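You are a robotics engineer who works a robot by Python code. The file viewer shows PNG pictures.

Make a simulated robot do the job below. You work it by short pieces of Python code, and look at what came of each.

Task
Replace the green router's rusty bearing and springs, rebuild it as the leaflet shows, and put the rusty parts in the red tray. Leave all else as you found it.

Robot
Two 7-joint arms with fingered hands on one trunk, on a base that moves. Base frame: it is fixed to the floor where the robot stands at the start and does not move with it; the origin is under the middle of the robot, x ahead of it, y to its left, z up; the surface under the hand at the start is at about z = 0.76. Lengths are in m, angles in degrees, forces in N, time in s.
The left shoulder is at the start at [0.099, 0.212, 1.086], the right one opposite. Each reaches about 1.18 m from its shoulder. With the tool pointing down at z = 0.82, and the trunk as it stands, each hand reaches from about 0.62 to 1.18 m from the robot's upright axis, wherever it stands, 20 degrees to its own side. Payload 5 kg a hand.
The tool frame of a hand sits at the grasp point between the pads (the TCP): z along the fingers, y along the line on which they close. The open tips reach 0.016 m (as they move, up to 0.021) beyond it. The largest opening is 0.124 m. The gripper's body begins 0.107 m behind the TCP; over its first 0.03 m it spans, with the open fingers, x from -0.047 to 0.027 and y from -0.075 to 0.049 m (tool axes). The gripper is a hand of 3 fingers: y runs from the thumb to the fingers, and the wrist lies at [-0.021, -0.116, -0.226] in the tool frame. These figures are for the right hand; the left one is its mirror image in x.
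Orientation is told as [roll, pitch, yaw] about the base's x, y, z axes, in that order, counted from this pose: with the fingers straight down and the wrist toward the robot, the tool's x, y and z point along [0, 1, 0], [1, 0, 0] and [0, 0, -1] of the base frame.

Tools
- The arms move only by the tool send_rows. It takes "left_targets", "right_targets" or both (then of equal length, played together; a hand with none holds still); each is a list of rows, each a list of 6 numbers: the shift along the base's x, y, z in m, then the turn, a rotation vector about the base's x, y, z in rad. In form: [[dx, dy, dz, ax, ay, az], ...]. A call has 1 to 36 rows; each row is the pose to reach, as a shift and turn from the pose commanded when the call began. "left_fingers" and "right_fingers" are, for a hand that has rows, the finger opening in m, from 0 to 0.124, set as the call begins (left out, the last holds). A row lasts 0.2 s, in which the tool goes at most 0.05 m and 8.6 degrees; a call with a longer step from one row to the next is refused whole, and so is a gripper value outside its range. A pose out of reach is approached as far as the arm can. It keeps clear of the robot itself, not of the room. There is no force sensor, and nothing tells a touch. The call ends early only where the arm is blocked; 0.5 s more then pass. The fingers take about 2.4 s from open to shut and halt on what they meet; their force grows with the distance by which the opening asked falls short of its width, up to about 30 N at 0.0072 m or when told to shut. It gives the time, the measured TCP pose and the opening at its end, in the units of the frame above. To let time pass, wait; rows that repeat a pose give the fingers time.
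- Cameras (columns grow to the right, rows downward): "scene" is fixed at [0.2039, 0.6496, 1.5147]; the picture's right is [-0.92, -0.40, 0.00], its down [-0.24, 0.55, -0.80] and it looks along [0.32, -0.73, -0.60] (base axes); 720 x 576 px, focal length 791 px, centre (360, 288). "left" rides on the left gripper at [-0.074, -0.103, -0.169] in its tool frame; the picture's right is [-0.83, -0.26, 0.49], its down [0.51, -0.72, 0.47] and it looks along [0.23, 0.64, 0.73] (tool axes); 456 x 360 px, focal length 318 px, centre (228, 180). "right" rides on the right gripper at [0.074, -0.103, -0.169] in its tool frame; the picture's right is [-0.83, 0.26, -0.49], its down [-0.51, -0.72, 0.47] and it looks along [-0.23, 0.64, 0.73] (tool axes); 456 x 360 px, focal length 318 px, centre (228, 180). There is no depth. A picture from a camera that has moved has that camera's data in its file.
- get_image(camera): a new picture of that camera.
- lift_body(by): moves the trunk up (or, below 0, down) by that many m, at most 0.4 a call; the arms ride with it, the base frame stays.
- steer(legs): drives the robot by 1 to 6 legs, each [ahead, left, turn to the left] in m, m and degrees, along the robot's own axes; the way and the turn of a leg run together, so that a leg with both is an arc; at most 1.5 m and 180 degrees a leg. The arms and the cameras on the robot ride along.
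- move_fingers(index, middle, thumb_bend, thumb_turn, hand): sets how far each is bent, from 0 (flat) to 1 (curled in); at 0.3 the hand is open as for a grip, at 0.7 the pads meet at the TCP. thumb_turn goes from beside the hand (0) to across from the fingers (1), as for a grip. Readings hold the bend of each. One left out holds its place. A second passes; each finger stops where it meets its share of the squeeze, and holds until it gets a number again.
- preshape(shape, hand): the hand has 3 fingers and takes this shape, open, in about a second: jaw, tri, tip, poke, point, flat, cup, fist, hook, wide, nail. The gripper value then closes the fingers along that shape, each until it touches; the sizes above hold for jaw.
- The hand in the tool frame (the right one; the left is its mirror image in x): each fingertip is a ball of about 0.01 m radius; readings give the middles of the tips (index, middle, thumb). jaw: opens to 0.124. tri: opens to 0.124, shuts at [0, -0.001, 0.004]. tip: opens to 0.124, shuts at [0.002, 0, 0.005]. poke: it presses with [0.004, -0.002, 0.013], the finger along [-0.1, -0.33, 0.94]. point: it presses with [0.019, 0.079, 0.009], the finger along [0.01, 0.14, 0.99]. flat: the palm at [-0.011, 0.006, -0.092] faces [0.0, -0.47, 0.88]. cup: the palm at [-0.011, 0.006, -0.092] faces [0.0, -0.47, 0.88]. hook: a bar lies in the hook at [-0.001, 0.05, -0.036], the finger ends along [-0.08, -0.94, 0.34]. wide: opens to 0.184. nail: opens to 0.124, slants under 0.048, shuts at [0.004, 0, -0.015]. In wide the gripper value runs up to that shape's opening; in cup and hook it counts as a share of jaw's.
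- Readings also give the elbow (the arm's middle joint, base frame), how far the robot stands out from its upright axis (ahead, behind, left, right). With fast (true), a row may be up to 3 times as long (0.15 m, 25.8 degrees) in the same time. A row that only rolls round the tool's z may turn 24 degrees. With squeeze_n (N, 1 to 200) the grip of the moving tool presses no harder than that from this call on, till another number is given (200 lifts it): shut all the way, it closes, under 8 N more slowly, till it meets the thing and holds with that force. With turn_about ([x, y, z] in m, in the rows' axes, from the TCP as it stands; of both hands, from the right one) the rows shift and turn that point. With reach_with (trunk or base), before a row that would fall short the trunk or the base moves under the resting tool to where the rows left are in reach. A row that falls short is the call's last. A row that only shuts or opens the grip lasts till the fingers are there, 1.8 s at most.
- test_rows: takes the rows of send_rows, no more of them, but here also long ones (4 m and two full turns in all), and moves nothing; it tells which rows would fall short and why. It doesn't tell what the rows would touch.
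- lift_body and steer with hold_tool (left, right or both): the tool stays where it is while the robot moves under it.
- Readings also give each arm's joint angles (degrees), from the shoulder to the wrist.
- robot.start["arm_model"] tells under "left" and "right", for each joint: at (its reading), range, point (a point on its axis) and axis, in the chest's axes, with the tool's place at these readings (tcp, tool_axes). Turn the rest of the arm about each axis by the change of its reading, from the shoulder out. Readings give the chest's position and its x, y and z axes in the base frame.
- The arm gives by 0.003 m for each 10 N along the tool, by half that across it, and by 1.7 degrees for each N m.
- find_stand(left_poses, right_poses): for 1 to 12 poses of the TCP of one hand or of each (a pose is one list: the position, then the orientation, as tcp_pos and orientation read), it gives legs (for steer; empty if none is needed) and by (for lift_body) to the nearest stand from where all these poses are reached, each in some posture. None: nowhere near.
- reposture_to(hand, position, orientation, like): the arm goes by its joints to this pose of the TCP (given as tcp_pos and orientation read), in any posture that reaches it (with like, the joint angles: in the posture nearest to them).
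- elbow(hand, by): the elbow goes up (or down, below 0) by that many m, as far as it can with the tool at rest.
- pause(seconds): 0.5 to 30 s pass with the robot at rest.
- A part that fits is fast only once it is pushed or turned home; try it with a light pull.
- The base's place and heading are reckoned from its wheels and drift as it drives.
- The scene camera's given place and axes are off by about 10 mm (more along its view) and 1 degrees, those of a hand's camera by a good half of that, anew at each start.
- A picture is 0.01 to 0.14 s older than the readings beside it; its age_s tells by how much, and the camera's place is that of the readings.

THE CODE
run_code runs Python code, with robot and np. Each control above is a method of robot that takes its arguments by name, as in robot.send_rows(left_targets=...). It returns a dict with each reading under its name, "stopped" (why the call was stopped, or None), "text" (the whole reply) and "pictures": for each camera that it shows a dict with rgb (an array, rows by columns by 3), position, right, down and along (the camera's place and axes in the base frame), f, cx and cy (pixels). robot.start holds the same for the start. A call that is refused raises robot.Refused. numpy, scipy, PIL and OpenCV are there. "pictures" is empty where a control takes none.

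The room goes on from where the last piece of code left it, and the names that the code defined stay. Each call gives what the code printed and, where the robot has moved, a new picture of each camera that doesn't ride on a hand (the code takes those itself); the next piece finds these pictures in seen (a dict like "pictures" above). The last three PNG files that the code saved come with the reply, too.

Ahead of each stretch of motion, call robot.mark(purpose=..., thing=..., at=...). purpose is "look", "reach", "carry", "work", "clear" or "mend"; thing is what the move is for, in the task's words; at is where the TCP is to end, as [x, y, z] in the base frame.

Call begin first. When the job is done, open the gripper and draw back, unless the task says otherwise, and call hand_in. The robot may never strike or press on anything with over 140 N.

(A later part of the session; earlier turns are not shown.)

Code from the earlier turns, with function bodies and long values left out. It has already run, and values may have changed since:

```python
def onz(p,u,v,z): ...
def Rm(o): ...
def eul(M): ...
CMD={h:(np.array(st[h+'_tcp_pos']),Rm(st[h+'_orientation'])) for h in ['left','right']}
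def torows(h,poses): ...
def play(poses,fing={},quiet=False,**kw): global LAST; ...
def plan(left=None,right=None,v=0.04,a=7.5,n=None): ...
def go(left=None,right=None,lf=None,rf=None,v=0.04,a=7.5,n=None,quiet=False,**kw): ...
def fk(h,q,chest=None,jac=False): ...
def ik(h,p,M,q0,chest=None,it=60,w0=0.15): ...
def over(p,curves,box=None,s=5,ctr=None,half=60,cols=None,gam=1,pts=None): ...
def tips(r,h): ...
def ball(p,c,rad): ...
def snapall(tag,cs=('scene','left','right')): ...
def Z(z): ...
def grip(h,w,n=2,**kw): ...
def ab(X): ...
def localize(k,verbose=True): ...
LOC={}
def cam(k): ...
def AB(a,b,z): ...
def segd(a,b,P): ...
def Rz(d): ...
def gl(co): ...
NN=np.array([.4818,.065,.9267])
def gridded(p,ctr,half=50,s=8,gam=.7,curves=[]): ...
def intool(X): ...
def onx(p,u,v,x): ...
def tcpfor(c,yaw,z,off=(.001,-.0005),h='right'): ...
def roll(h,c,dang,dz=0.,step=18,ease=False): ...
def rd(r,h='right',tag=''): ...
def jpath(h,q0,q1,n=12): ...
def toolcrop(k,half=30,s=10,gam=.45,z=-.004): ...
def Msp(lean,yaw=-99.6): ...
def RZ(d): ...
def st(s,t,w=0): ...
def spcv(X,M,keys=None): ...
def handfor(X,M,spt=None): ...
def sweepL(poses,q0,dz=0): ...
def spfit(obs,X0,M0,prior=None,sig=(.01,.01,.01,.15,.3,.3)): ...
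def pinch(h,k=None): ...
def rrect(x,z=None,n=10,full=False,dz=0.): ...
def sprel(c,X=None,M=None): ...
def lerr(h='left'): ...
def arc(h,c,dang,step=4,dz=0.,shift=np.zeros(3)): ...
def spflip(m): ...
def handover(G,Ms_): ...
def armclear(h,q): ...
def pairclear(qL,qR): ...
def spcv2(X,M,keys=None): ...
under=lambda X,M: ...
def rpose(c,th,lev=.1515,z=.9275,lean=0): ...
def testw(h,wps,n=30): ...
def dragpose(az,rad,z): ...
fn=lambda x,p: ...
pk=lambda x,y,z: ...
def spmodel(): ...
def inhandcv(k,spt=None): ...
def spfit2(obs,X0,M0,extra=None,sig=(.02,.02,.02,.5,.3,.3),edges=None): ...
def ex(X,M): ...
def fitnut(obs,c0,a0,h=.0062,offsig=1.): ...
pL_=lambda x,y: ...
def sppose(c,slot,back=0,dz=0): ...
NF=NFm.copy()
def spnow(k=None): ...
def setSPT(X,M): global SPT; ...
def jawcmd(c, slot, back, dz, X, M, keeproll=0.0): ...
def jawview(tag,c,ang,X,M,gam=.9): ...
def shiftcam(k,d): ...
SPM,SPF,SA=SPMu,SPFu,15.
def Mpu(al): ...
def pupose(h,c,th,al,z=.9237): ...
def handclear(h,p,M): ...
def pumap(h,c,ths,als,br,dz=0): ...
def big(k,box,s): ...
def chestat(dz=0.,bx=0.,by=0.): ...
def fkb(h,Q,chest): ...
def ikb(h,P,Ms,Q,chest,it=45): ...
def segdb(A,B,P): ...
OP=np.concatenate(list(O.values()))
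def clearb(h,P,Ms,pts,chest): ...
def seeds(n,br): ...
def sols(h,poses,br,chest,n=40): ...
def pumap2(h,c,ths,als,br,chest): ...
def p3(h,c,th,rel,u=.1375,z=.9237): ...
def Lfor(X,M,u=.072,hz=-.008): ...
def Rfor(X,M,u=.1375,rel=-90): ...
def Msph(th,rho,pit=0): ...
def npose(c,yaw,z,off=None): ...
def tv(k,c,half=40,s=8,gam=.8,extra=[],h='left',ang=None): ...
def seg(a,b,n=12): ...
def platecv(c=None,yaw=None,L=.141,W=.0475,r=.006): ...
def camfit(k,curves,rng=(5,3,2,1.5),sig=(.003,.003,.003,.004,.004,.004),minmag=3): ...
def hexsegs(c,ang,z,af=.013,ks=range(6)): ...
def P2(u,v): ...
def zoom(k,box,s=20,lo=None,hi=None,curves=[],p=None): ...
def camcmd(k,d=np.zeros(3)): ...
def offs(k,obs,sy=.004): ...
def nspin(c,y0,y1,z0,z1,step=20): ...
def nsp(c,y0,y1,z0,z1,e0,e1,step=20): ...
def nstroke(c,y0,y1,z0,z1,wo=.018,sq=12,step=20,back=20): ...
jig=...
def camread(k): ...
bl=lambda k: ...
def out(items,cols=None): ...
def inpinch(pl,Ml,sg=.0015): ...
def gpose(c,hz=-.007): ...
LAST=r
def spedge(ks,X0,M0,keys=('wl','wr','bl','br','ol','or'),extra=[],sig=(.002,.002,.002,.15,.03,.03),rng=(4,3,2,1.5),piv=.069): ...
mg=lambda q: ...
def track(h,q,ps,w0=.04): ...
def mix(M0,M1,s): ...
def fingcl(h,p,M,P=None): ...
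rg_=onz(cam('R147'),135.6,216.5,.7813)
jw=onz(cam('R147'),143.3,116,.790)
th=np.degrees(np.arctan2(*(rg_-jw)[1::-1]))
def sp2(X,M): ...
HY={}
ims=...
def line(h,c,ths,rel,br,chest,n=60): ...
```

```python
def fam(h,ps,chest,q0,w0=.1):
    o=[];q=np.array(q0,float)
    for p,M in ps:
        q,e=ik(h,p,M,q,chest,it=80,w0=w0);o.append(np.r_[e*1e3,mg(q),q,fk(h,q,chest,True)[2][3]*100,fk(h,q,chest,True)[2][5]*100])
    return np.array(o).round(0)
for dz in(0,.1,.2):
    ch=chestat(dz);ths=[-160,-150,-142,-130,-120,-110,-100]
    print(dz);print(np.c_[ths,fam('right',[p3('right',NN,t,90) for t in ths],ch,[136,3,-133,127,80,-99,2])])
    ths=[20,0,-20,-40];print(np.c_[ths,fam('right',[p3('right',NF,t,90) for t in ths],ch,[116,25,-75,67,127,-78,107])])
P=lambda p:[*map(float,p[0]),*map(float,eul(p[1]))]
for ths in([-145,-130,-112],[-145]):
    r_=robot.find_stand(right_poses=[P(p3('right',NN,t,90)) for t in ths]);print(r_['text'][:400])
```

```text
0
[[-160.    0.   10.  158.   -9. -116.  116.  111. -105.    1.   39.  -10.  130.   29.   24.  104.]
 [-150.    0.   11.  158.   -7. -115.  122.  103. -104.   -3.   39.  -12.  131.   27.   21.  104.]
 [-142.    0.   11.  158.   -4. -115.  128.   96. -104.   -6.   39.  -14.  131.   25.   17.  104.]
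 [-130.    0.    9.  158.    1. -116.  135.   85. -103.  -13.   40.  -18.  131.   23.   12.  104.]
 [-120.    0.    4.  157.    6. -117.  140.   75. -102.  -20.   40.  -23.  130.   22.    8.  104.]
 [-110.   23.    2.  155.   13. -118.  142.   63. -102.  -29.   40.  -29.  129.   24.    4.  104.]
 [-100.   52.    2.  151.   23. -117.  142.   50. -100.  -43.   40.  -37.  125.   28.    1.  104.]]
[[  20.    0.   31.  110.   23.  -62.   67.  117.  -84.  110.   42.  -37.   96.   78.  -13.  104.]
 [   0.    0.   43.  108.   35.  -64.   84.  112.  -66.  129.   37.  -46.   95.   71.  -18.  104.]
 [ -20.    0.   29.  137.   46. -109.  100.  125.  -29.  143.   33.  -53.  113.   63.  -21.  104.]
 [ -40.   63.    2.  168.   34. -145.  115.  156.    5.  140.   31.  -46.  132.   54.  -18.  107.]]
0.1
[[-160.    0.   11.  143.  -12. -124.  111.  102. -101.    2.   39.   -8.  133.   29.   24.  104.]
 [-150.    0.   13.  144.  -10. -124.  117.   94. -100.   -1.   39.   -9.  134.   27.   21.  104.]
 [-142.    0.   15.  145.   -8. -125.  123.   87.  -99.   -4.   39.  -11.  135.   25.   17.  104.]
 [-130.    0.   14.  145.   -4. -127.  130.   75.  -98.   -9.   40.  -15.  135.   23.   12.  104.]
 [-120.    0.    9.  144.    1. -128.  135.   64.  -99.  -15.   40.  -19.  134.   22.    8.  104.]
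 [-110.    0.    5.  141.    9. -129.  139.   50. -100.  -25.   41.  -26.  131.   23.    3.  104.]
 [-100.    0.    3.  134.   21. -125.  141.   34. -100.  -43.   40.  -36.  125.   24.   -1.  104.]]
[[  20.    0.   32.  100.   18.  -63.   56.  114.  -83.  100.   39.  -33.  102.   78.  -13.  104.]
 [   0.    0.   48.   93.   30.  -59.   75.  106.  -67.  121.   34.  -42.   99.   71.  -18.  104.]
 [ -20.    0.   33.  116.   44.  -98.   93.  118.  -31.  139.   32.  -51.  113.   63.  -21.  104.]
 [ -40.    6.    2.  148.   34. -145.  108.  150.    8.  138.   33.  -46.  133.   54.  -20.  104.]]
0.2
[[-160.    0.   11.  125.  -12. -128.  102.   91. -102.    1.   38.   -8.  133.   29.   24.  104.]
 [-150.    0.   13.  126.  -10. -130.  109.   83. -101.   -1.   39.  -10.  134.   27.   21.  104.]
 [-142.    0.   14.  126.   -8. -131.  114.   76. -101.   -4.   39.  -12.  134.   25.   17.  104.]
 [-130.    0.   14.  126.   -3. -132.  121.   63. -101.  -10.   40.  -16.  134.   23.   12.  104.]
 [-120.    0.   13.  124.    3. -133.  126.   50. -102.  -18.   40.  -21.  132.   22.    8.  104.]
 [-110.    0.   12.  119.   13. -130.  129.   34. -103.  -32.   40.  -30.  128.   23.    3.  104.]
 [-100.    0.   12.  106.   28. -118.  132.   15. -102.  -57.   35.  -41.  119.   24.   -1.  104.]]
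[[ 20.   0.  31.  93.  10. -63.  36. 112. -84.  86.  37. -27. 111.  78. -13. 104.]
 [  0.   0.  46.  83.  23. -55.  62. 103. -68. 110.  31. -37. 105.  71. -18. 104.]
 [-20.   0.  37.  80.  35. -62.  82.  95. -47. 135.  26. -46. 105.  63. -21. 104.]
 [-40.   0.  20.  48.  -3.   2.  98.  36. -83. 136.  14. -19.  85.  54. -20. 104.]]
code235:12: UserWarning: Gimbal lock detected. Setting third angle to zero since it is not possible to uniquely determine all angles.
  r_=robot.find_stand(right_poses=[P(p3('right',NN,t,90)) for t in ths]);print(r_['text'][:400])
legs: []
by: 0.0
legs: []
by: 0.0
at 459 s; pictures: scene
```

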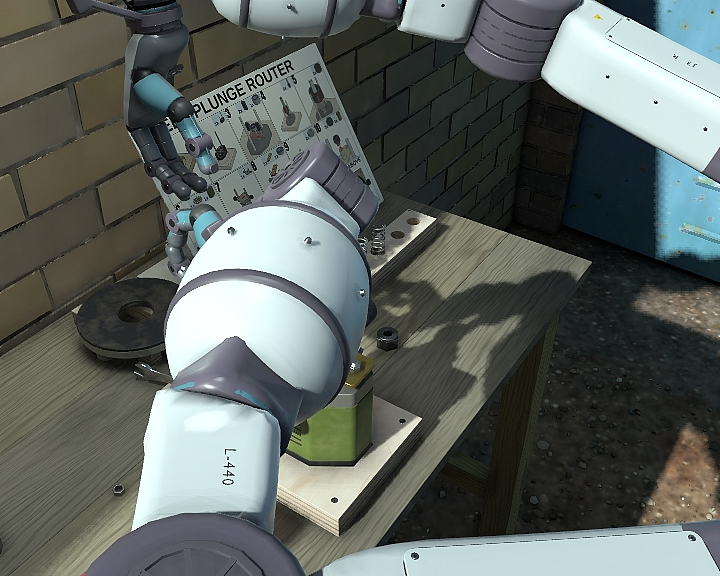

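```python
XE,ME=HY[-90];XE=XE-[.0015,.0003,0]
XE,ME=spedge(['L147','R147'],XE,ME,keys={'left':['ring'],'right':[]},sig=(.002,.002,.0003,.01,.003,.003),rng=(2,1.5),piv=.1495) if False else (XE,ME)
out([zoom('R147',(115,95,175,230),8,curves=sp2(XE,ME)),zoom('L147',(90,5,245,110),9,curves=sp2(XE,ME))],2)
def RforF(X,M,u=.1375,dv=0.):
    Mh=np.c_[M[:,0],-M[:,2],M[:,1]];c=X+M@[u,dv,-.00275];return c-Mh@[0,-.001,.0045],Mh
pP,MP=RforF(XE,ME,.1265,-.0018);print(pP.round(4),eul(MP),ab(pP))
LWT=([.64,.25,1.0],Rm([0,0,-72]))
wl=[(np.array([.72,.10,1.02]),mix(CMD['left'][1],LWT[1],.25)),LWT]
wr=[(np.array([.735,-.05,1.02]),mix(CMD['right'][1],MP,.3)),(pP+[.03,-.02,.17],mix(CMD['right'][1],MP,.75)),(pP+[.005,0,.075],MP),(pP+Z(.035),MP,.025)]
ps=plan(wl,wr);qL0=np.array(LAST['left_joint angles']);qR0=np.array(LAST['right_joint angles'])
def tricl(h,p,M,w=.02,P=None):
    P=OP if P is None else P;sx=1 if h=='right' else -1
    cs=[([s*.015,.04,-.09],[s*.013,.04+w/2,-.04],.013) for s in(1,-1)]+[([s*.013,.04+w/2,-.04],[s*.012,.01+w/2,.005],.012) for s in(1,-1)]+[([0,-.045,-.11],[0,-.035-w/2,-.05],.022),([0,-.035-w/2,-.02],[0,-.01-w/2,.004],.013)]
    return min(segd(p+M@a,p+M@b,P).min()-r for a,b,r in cs)
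TL=track('left',qL0,ps['left']);TR=track('right',qR0,ps['right']+[(pP,MP)])
for (ql,a),(qr,b),pl,pr in zip(TL+TL[-1:],TR,ps['left']+ps['left'][-1:],ps['right']+[(pP,MP)]): print(ql.round(0),'%.3f %.3f'%(armclear('left',ql),fingcl('left',*pl)),qr.round(0),'%.3f %.3f pair %.3f'%(armclear('right',qr),tricl('right',*pr),pairclear(ql,qr)))
r_=robot.test_rows(left_targets=torows('left',ps['left']),right_targets=torows('right',ps['right']));print(r_['text'][:100])
```

```text
[0.6749 0.0344 0.7782] [-1.6     0.     97.1088] [0.6579 0.1545 0.7782]
[ 134.   40.  -90.  115.   53.  -69. -107.] 0.032 0.032 [ 145.   15. -102.   48.  116. -102.   47.] 0.080 0.087 pair 0.161
[ 133.   40.  -87.  114.   56.  -72. -104.] 0.041 0.038 [ 146.   16. -102.   51.  116.  -99.   42.] 0.083 0.091 pair 0.158
[ 133.   40.  -85.  113.   60.  -74. -100.] 0.049 0.046 [ 145.   18. -101.   53.  116.  -97.   37.] 0.087 0.095 pair 0.154
[133.  41. -83. 112.  64. -77. -96.] 0.053 0.054 [145.  19. -99.  56. 114. -95.  32.] 0.093 0.101 pair 0.149
[133.  41. -81. 110.  68. -78. -93.] 0.056 0.062 [144.  20. -97.  58. 113. -93.  27.] 0.099 0.107 pair 0.144
[133.  41. -79. 109.  71. -80. -88.] 0.057 0.061 [143.  21. -95.  61. 112. -91.  22.] 0.106 0.115 pair 0.135
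[133.  42. -78. 108.  74. -81. -84.] 0.057 0.060 [141.  22. -93.  63. 110. -89.  17.] 0.116 0.126 pair 0.121
[133.  42. -78. 107.  78. -81. -79.] 0.059 0.060 [140.  23. -91.  66. 109. -87.  12.] 0.126 0.133 pair 0.110
[132.  43. -77. 105.  81. -82. -75.] 0.061 0.062 [138.  24. -88.  68. 108. -85.   7.] 0.137 0.122 pair 0.103
[132.  44. -76. 104.  84. -82. -71.] 0.065 0.065 [136.  24. -86.  70. 107. -83.   2.] 0.148 0.112 pair 0.094
[132.  45. -75. 103.  87. -82. -66.] 0.070 0.069 [134.  25. -85.  72. 107. -81.  -3.] 0.159 0.102 pair 0.085
[132.  46. -75. 101.  91. -82. -62.] 0.075 0.073 [132.  25. -83.  74. 106. -80.  -9.] 0.147 0.093 pair 0.077
[132.  47. -74. 100.  94. -82. -58.] 0.082 0.077 [131.  26. -81.  75. 106. -78. -15.] 0.134 0.083 pair 0.072
[131.  48. -74.  99.  97. -82. -54.] 0.090 0.082 [128.  26. -80.  77. 106. -77. -21.] 0.115 0.072 pair 0.073
[130.  50. -73.  98.  99. -82. -50.] 0.098 0.087 [126.  27. -78.  79. 106. -75. -27.] 0.092 0.064 pair 0.083
[130.  51. -72.  97. 102. -81. -46.] 0.107 0.093 [123.  27. -77.  81. 106. -74. -34.] 0.071 0.057 pair 0.097
[129.  52. -71.  96. 105. -81. -42.] 0.118 0.100 [120.  28. -76.  82. 106. -73. -41.] 0.050 0.047 pair 0.116
[127.  54. -70.  95. 107. -80. -38.] 0.128 0.109 [118.  28. -75.  83. 106. -72. -47.] 0.033 0.035 pair 0.140
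[126.  56. -69.  94. 110. -79. -34.] 0.140 0.118 [116.  28. -75.  83. 104. -71. -47.] 0.029 0.031 pair 0.167
[125.  56. -68.  94. 111. -79. -33.] 0.145 0.123 [115.  28. -75.  83. 104. -70. -48.] 0.029 0.033 pair 0.180
[125.  56. -68.  94. 111. -79. -33.] 0.145 0.123 [113.  28. -76.  83. 102. -69. -49.] 0.028 0.030 pair 0.204
every row is in reach
left fingertips at the last pose, as now bent (base frame): [[0.634, 0.243, 1.
at 459 s; pictures: scene, v183.png
```

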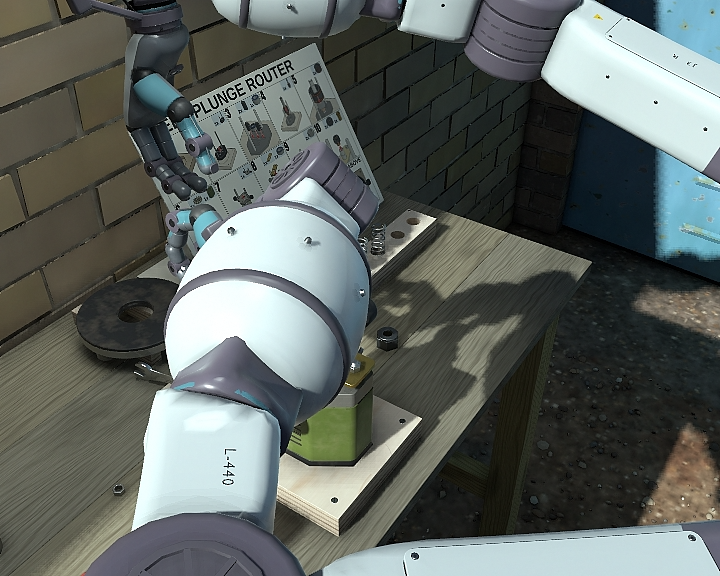

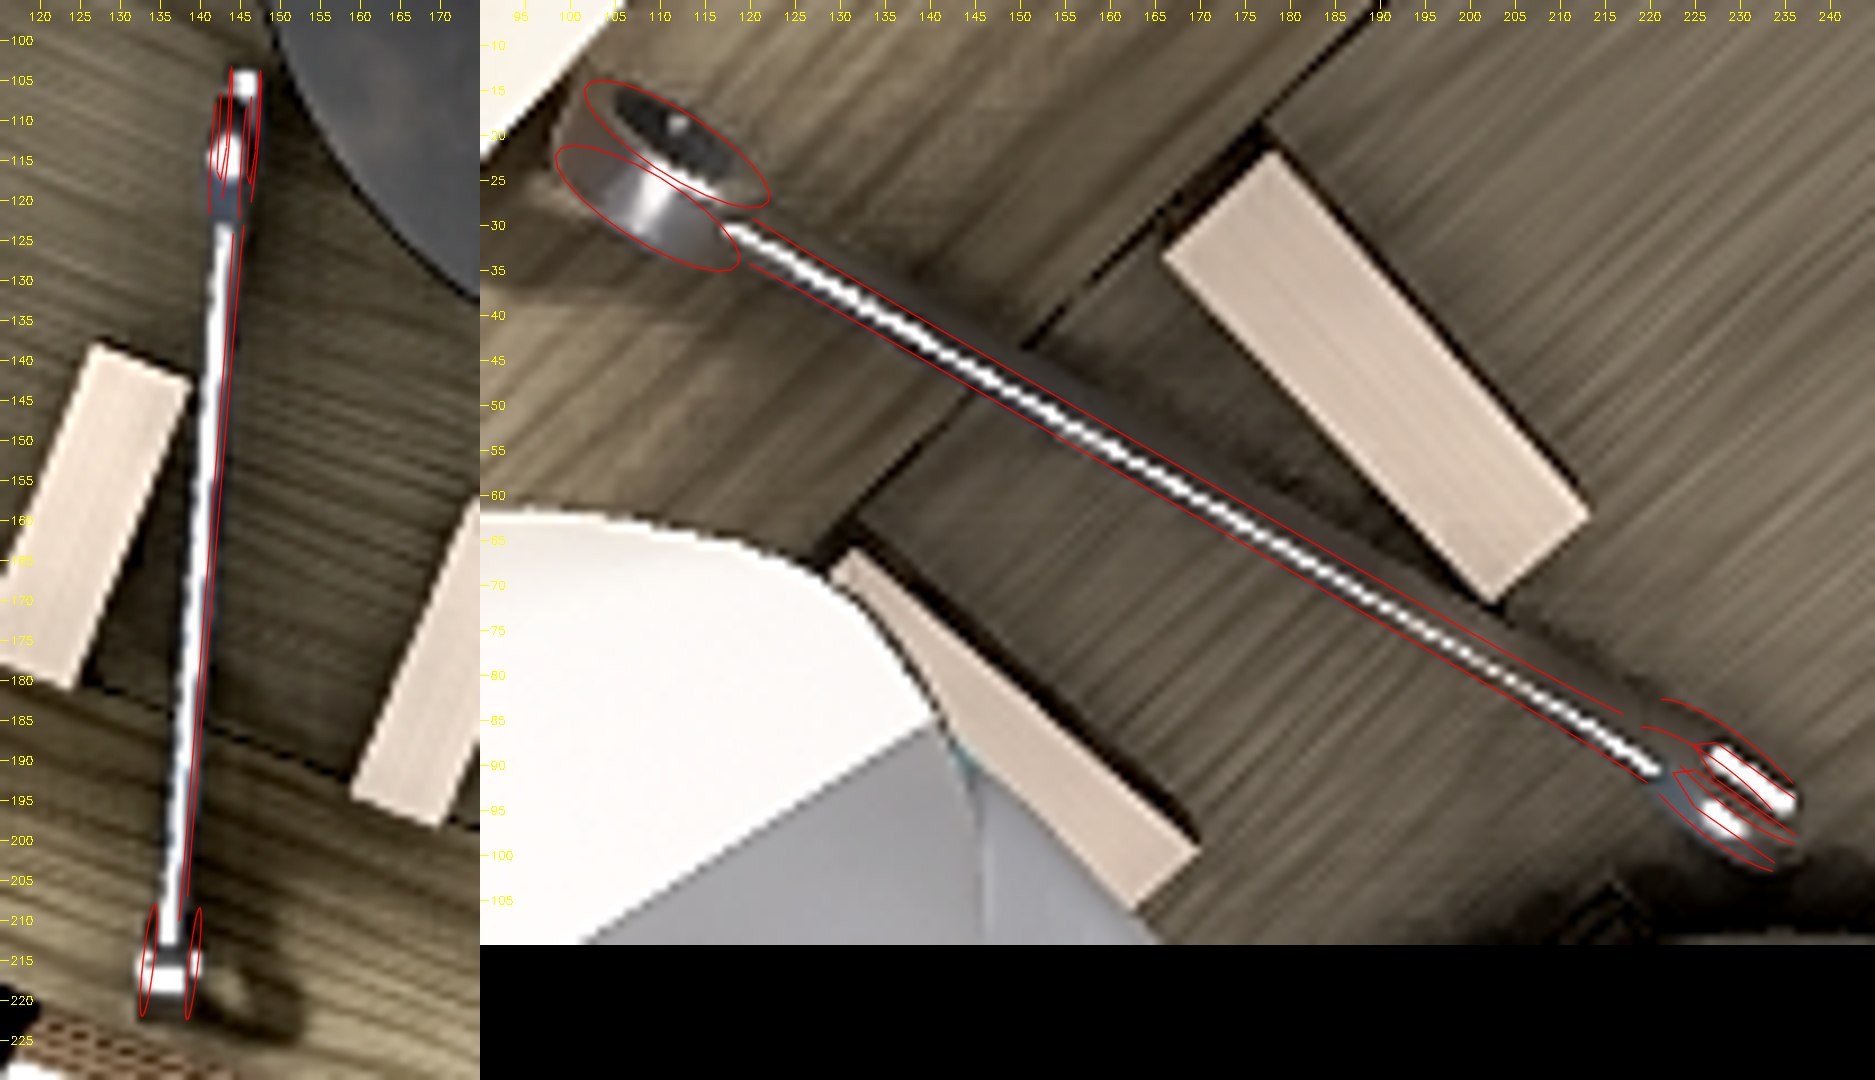

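```python
robot.mark(purpose='mend',thing='spanner',at=[*pP])
r=play(ps,{'right':.018,'left':.018},quiet=True);rd(r,'left');rd(r,'right');print(r['right_joint angles'],r['right_fingertips'])
snapall(148);LOC['R148']=camread('R148');localize('L148')
T=tips(r,'right');bl3=lambda k,T:[ball(cam(k),T[i],.01) for i in(0,1,2)]
out([over(cam('R148'),sp2(XE,ME)+jig+bl3('R148',T),box=(0,0,456,360),s=2,gam=.7),over(cam('L148'),sp2(XE,ME)+jig,box=(0,0,456,360),s=2,gam=.8)],2)
```

```text
t 463.6 w 0.0179 [0.6391, 0.2506, 1.0021] [-0.1, 0.0, -72.0] err [-0.9  0.6  2.1] [-0.0054, 0.019, -0.0135] [-0.0034, -0.0198, -0.0164] None 
 t 463.6 w 0.0171 [0.6749, 0.0355, 0.8132] [-1.5, 0.3, 96.9] err [-0.   1.1 -0. ] [0.0123, 0.0194, 0.005] [-0.0005, -0.0199, 0.0036] None 
[117.4, 28.5, -79.1, 83.2, 106.2, -68.1, -47.8] [[0.0123, 0.0194, 0.005], [-0.0119, 0.0178, 0.0038], [-0.0005, -0.0199, 0.0036]]
L148 35 dp [-1.4 -0.4  0.5] [ 0.06 -0.02  0.05] sd [0.28 0.29 0.46]
at 464 s; pictures: scene, v184.png
```

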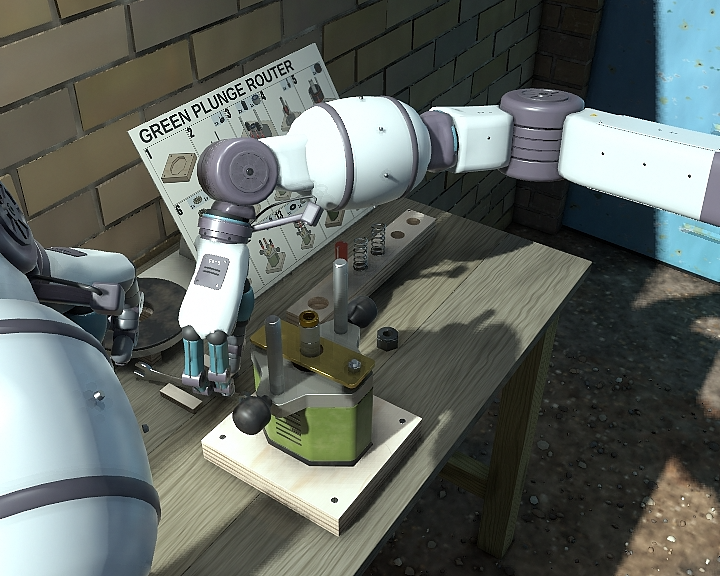

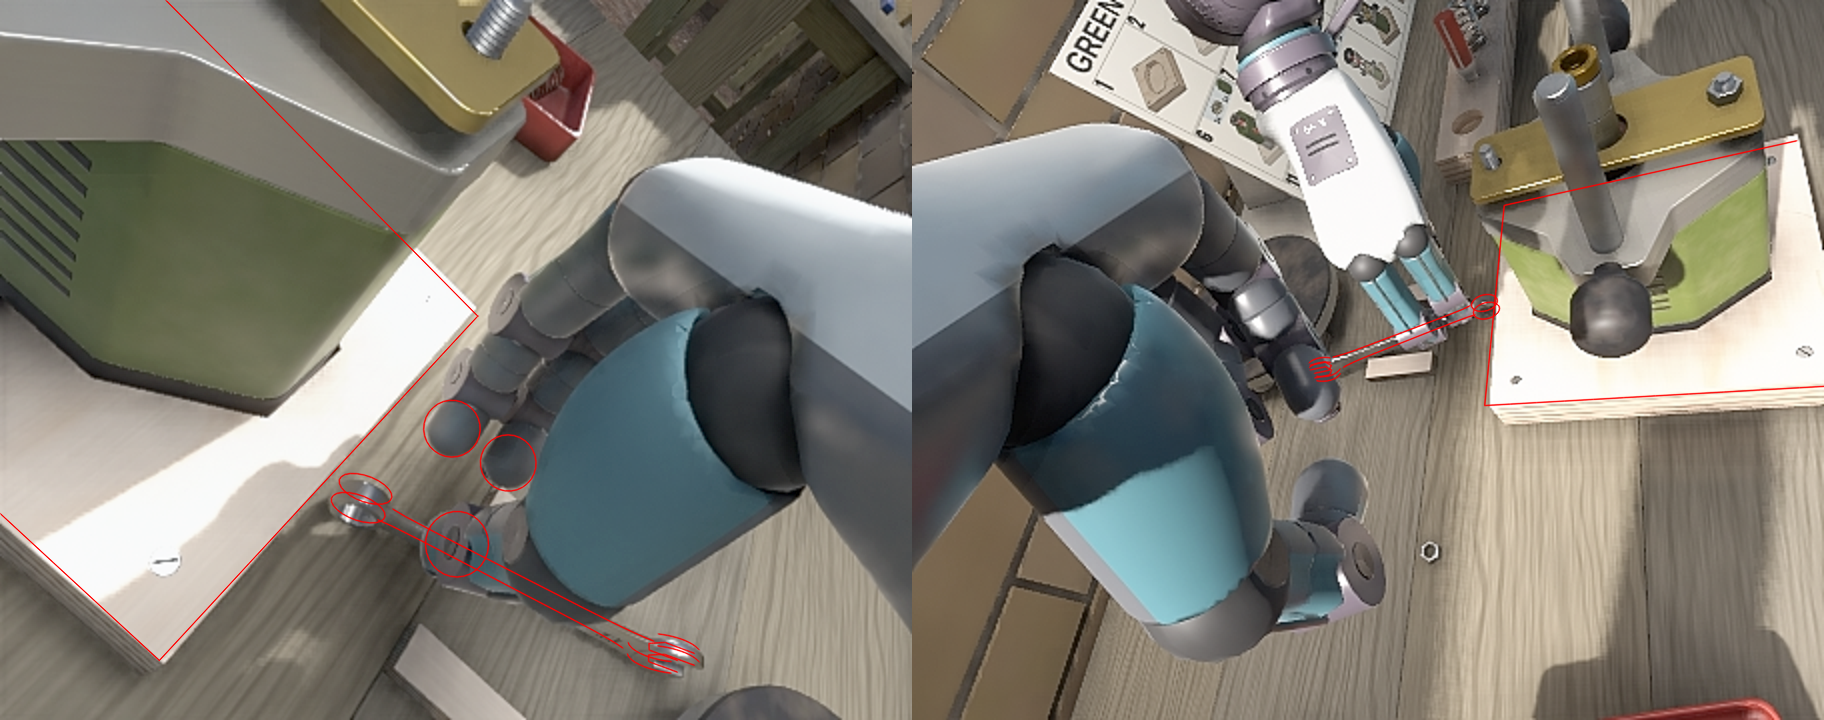

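```python
out([zoom('R148',(155,225,215,275),14,curves=sp2(XE,ME)),zoom('R148',(300,305,360,345),14,curves=sp2(XE,ME)),zoom('R148',(155,225,215,275),14),zoom('L148',(260,130,310,180),14,curves=sp2(XE,ME))],2)
```

```text
at 464 s; pictures: v185.png
```

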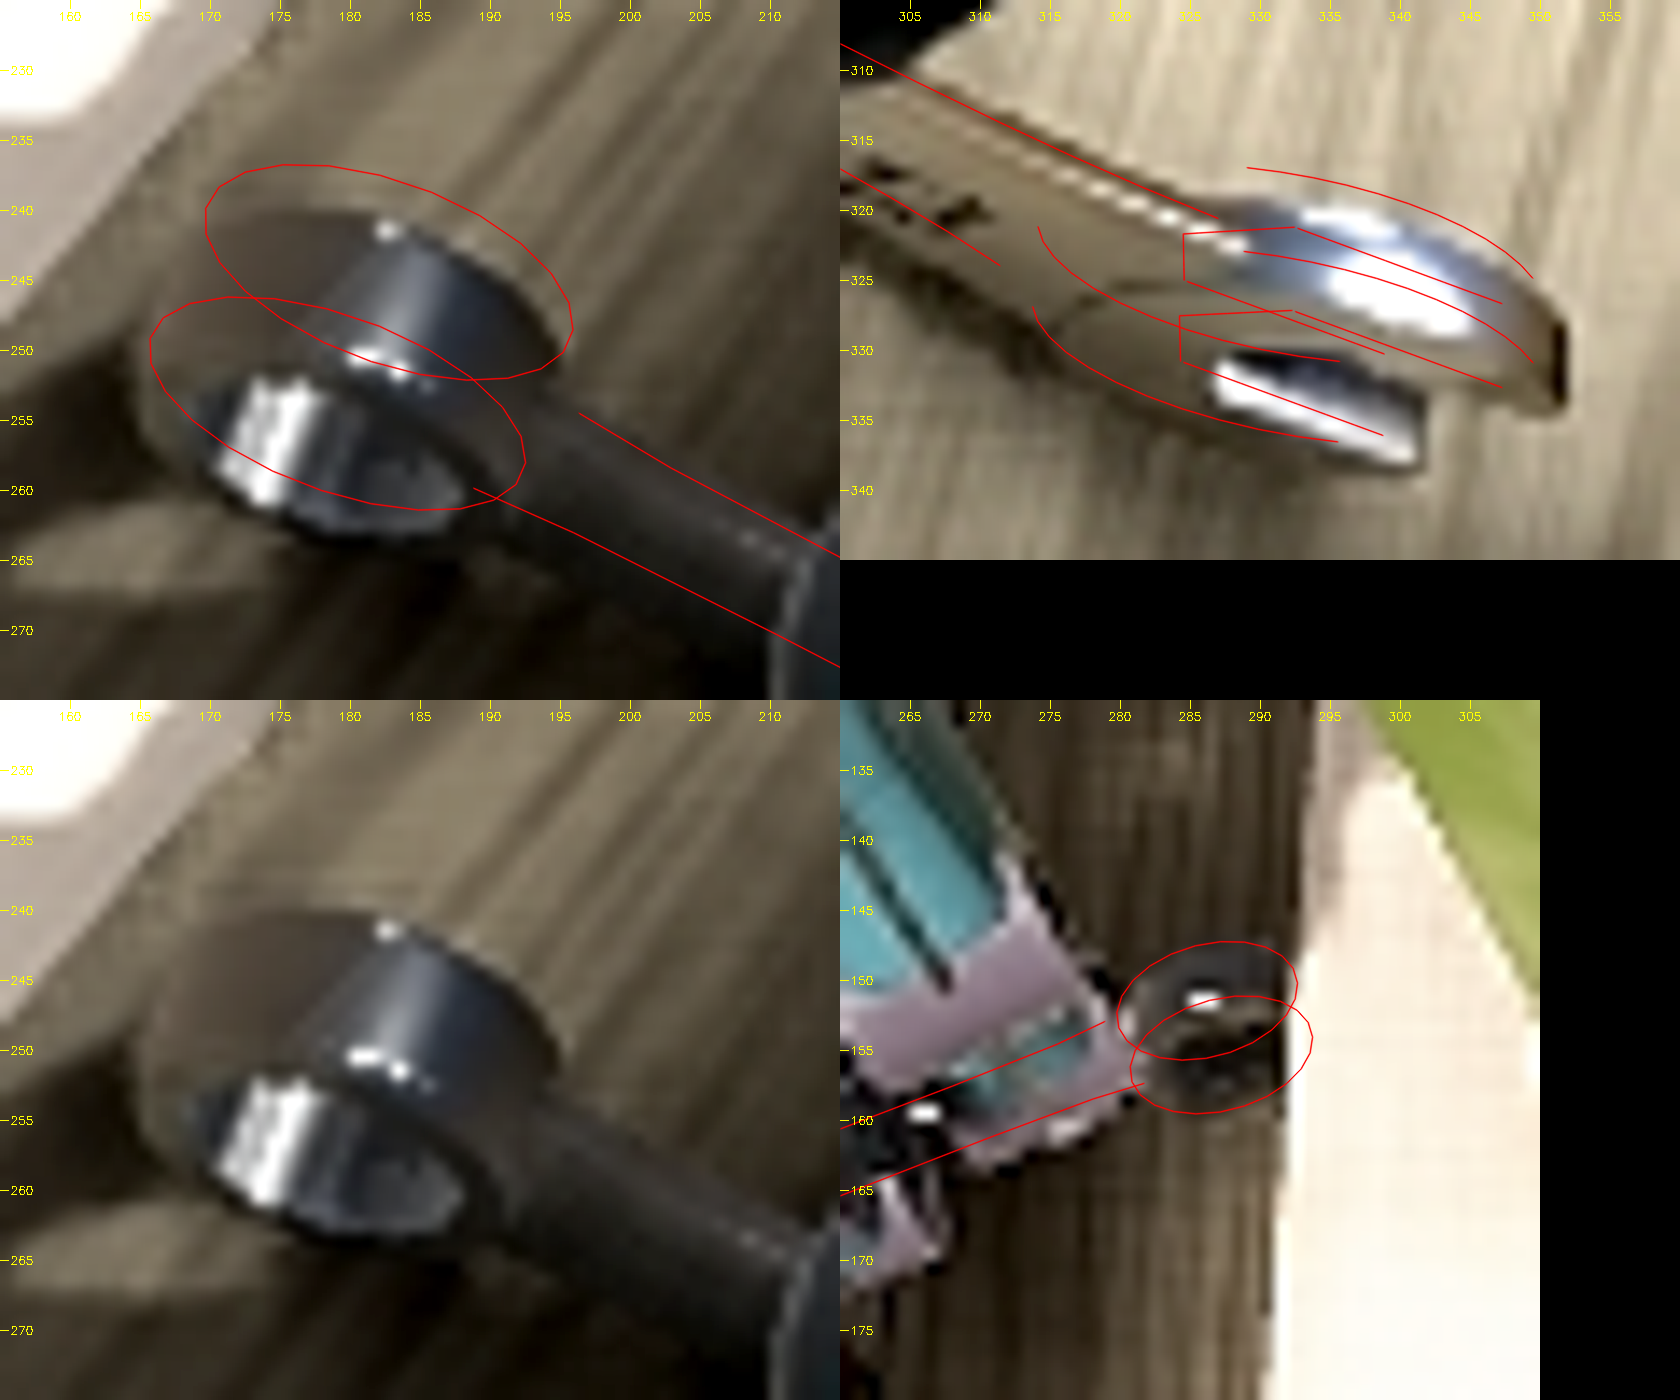

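```python
dR=-MP[:,1]*.0026
r=go(right=[(pP+dR+Z(.018),MP,.012),(pP+dR,MP,.007)],quiet=True);rd(r,'right');print(r['right_fingertips'])
snapall(149,('left','right'));LOC['R149']=camread('R149');localize('L149');T=tips(r,'right')
out([zoom('R149',(150,185,270,285),8,curves=sp2(XE,ME)+bl3('R149',T)),zoom('L149',(200,110,320,210),8,curves=sp2(XE,ME)+bl3('L149',T))],2)
```

```text
t 465.1 w 0.0171 [0.6757, 0.0349, 0.7798] [-1.3, 0.2, 96.9] err [0.5 3.1 1.6] [0.0123, 0.0194, 0.005] [-0.0005, -0.0199, 0.0036] None 
[[0.0123, 0.0194, 0.005], [-0.0119, 0.0178, 0.0038], [-0.0005, -0.0199, 0.0036]]
L149 32 dp [-1.4 -0.7  0.5] [ 0.03 -0.02  0.  ] sd [0.32 0.36 0.54]
at 465 s; pictures: scene, v186.png
```

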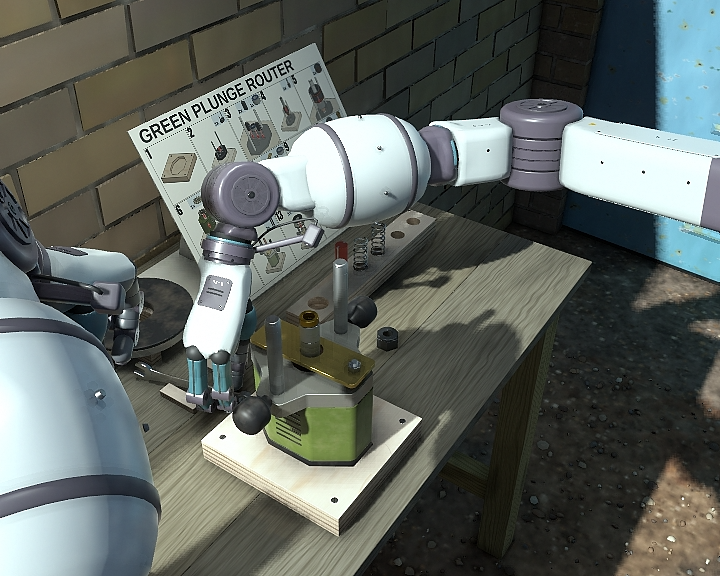

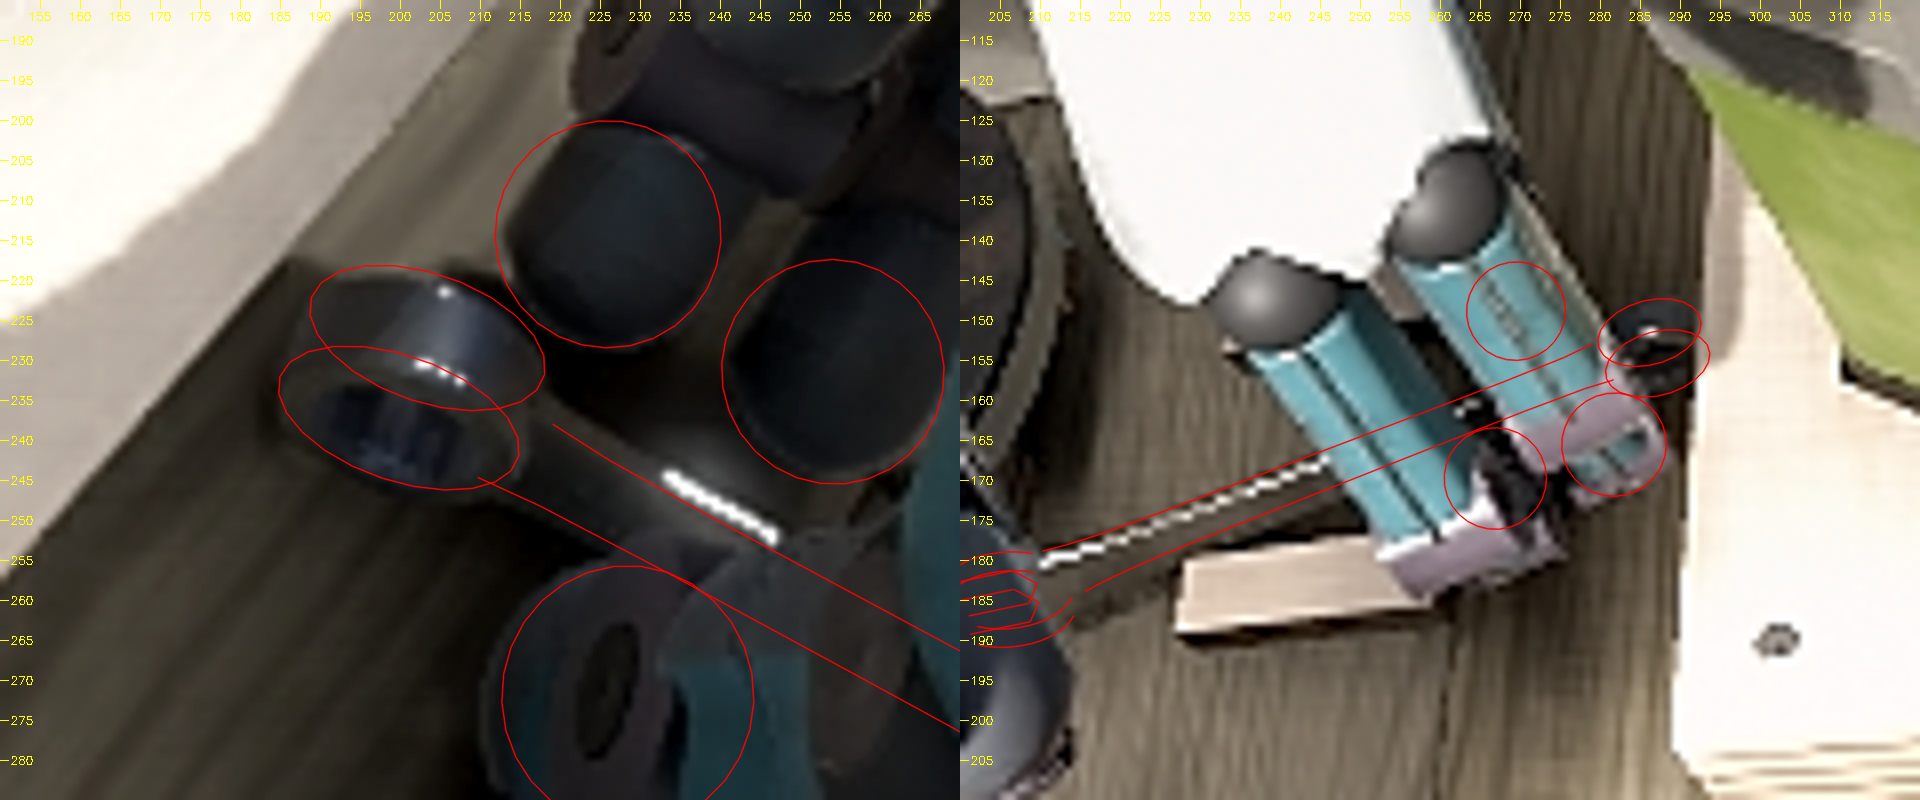

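```python
r=play({'right':[(CMD['right'][0]-Z(.002),MP)]*2},{'right':0.},quiet=True,squeeze_n=6);rd(r,'right');print(r['right_fingertips'])
r=grip('right',0.,n=1,squeeze_n=20)
snapall(150,('left','right'));LOC['R150']=camread('R150');T=tips(r,'right')
out([zoom('R150',(150,185,270,285),8,curves=sp2(XE,ME)+bl3('R150',T)),zoom('R150',(300,280,410,360),8,curves=sp2(XE,ME))],2)
```

```text
t 466.0 w 0.0 [0.6756, 0.0336, 0.7767] [-1.3, 0.2, 96.9] err [0.4 1.8 0.5] [0.0123, 0.0112, 0.0063] [-0.0005, -0.0127, 0.0049] None 
[[0.0123, 0.0112, 0.0063], [-0.0125, 0.0098, 0.0054], [-0.0005, -0.0127, 0.0049]]
right t 466.5 w 0.0 tips [[0.0125, 0.0097, 0.0057], [-0.0123, 0.0087, 0.0041], [0.0003, -0.0096, 0.0047]] err [0.7 1.7 0.4] [-1.4, 0.2, 96.8] None
at 467 s; pictures: scene, v187.png
```

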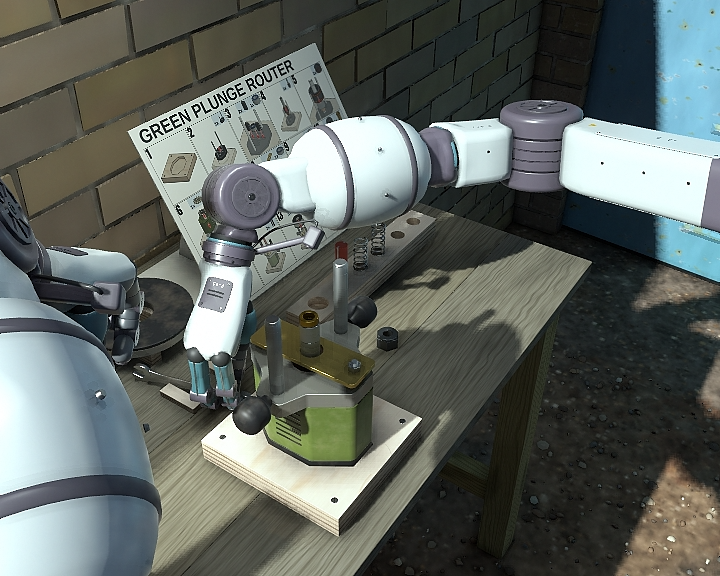

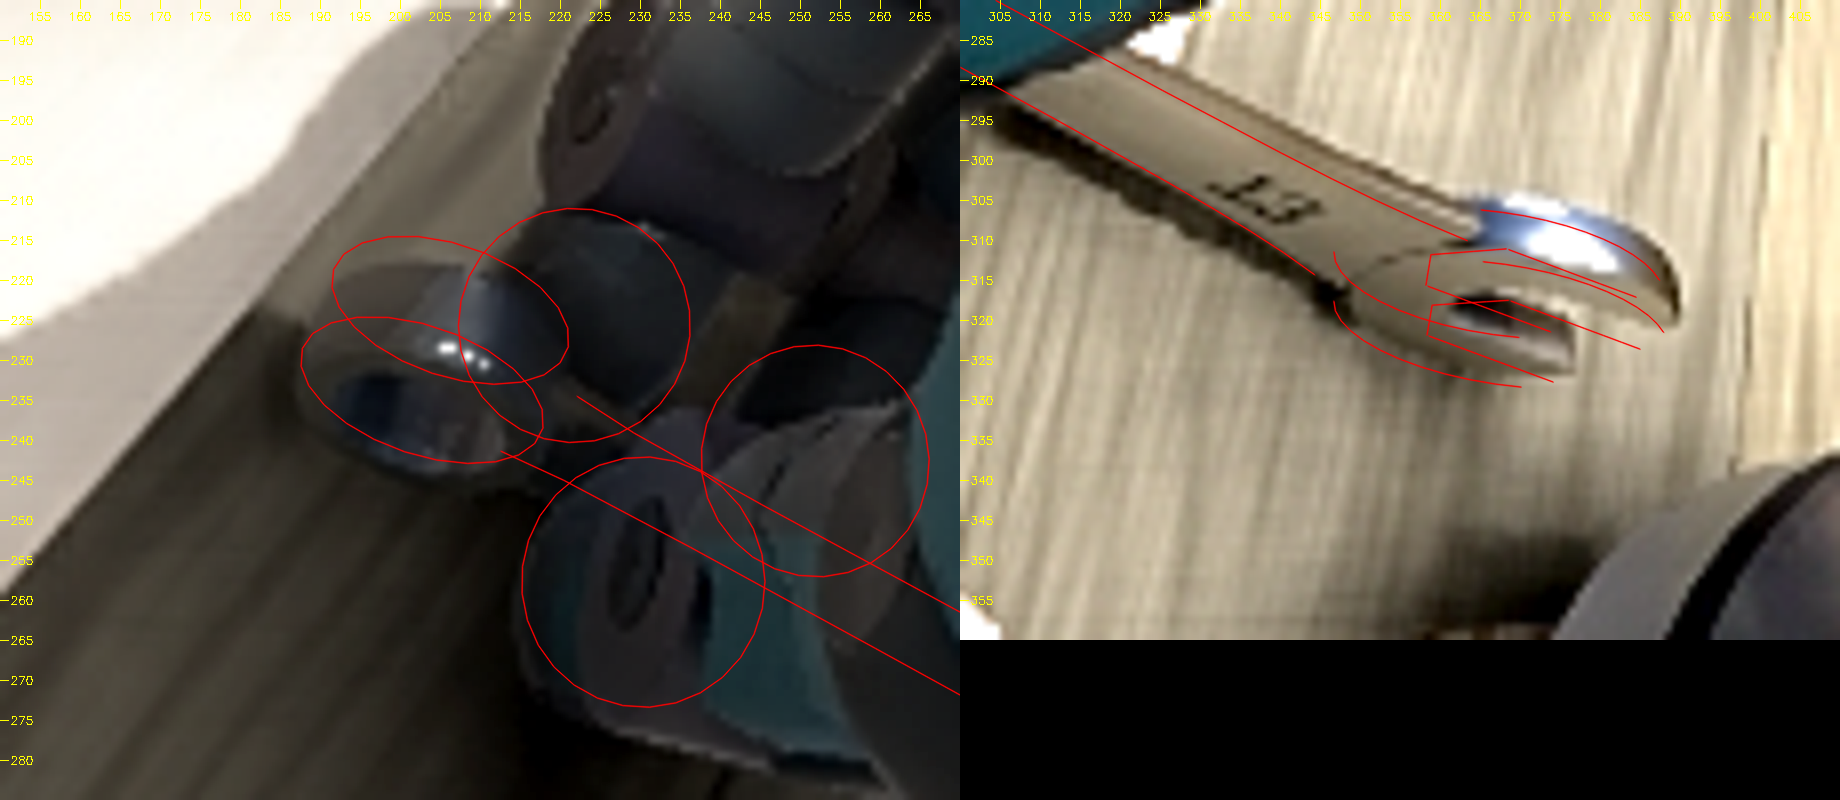

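```python
MS_=Msph(169.7,-90,1.6);XS_=AB(.640,.050,.7713)-MS_@[.1495,0,-.00275]
pS,MS=RforF(XS_,MS_,.1265,-.0018)
robot.mark(purpose='carry',thing='spanner',at=[*pS])
r=go(right=[(CMD['right'][0]+Z(.016)-MP[:,1]*.002,None,.008)],quiet=True);rd(r,'right');print(r['right_fingertips'])
snapall(151,('left','right'));T=tips(r,'right')
out([zoom('R151',(150,185,270,285),8),zoom('R151',(300,280,410,360),8),over(cam('R147'),sp2(XS_,MS_)+jig,box=(100,20,320,280),s=3),over(cam('S118'),sp2(XS_,MS_)+jig,box=(160,260,340,400),s=5,gam=.7)],2)
```

```text
t 467.6 w 0.0 [0.6754, 0.033, 0.7929] [-1.6, 0.1, 97.3] err [-0.1  3.2  0.7] [0.0125, 0.0097, 0.0057] [0.0003, -0.0096, 0.0047] None 
[[0.0125, 0.0097, 0.0057], [-0.0121, 0.0097, 0.0048], [0.0003, -0.0096, 0.0047]]
at 468 s; pictures: scene, v188.png
```

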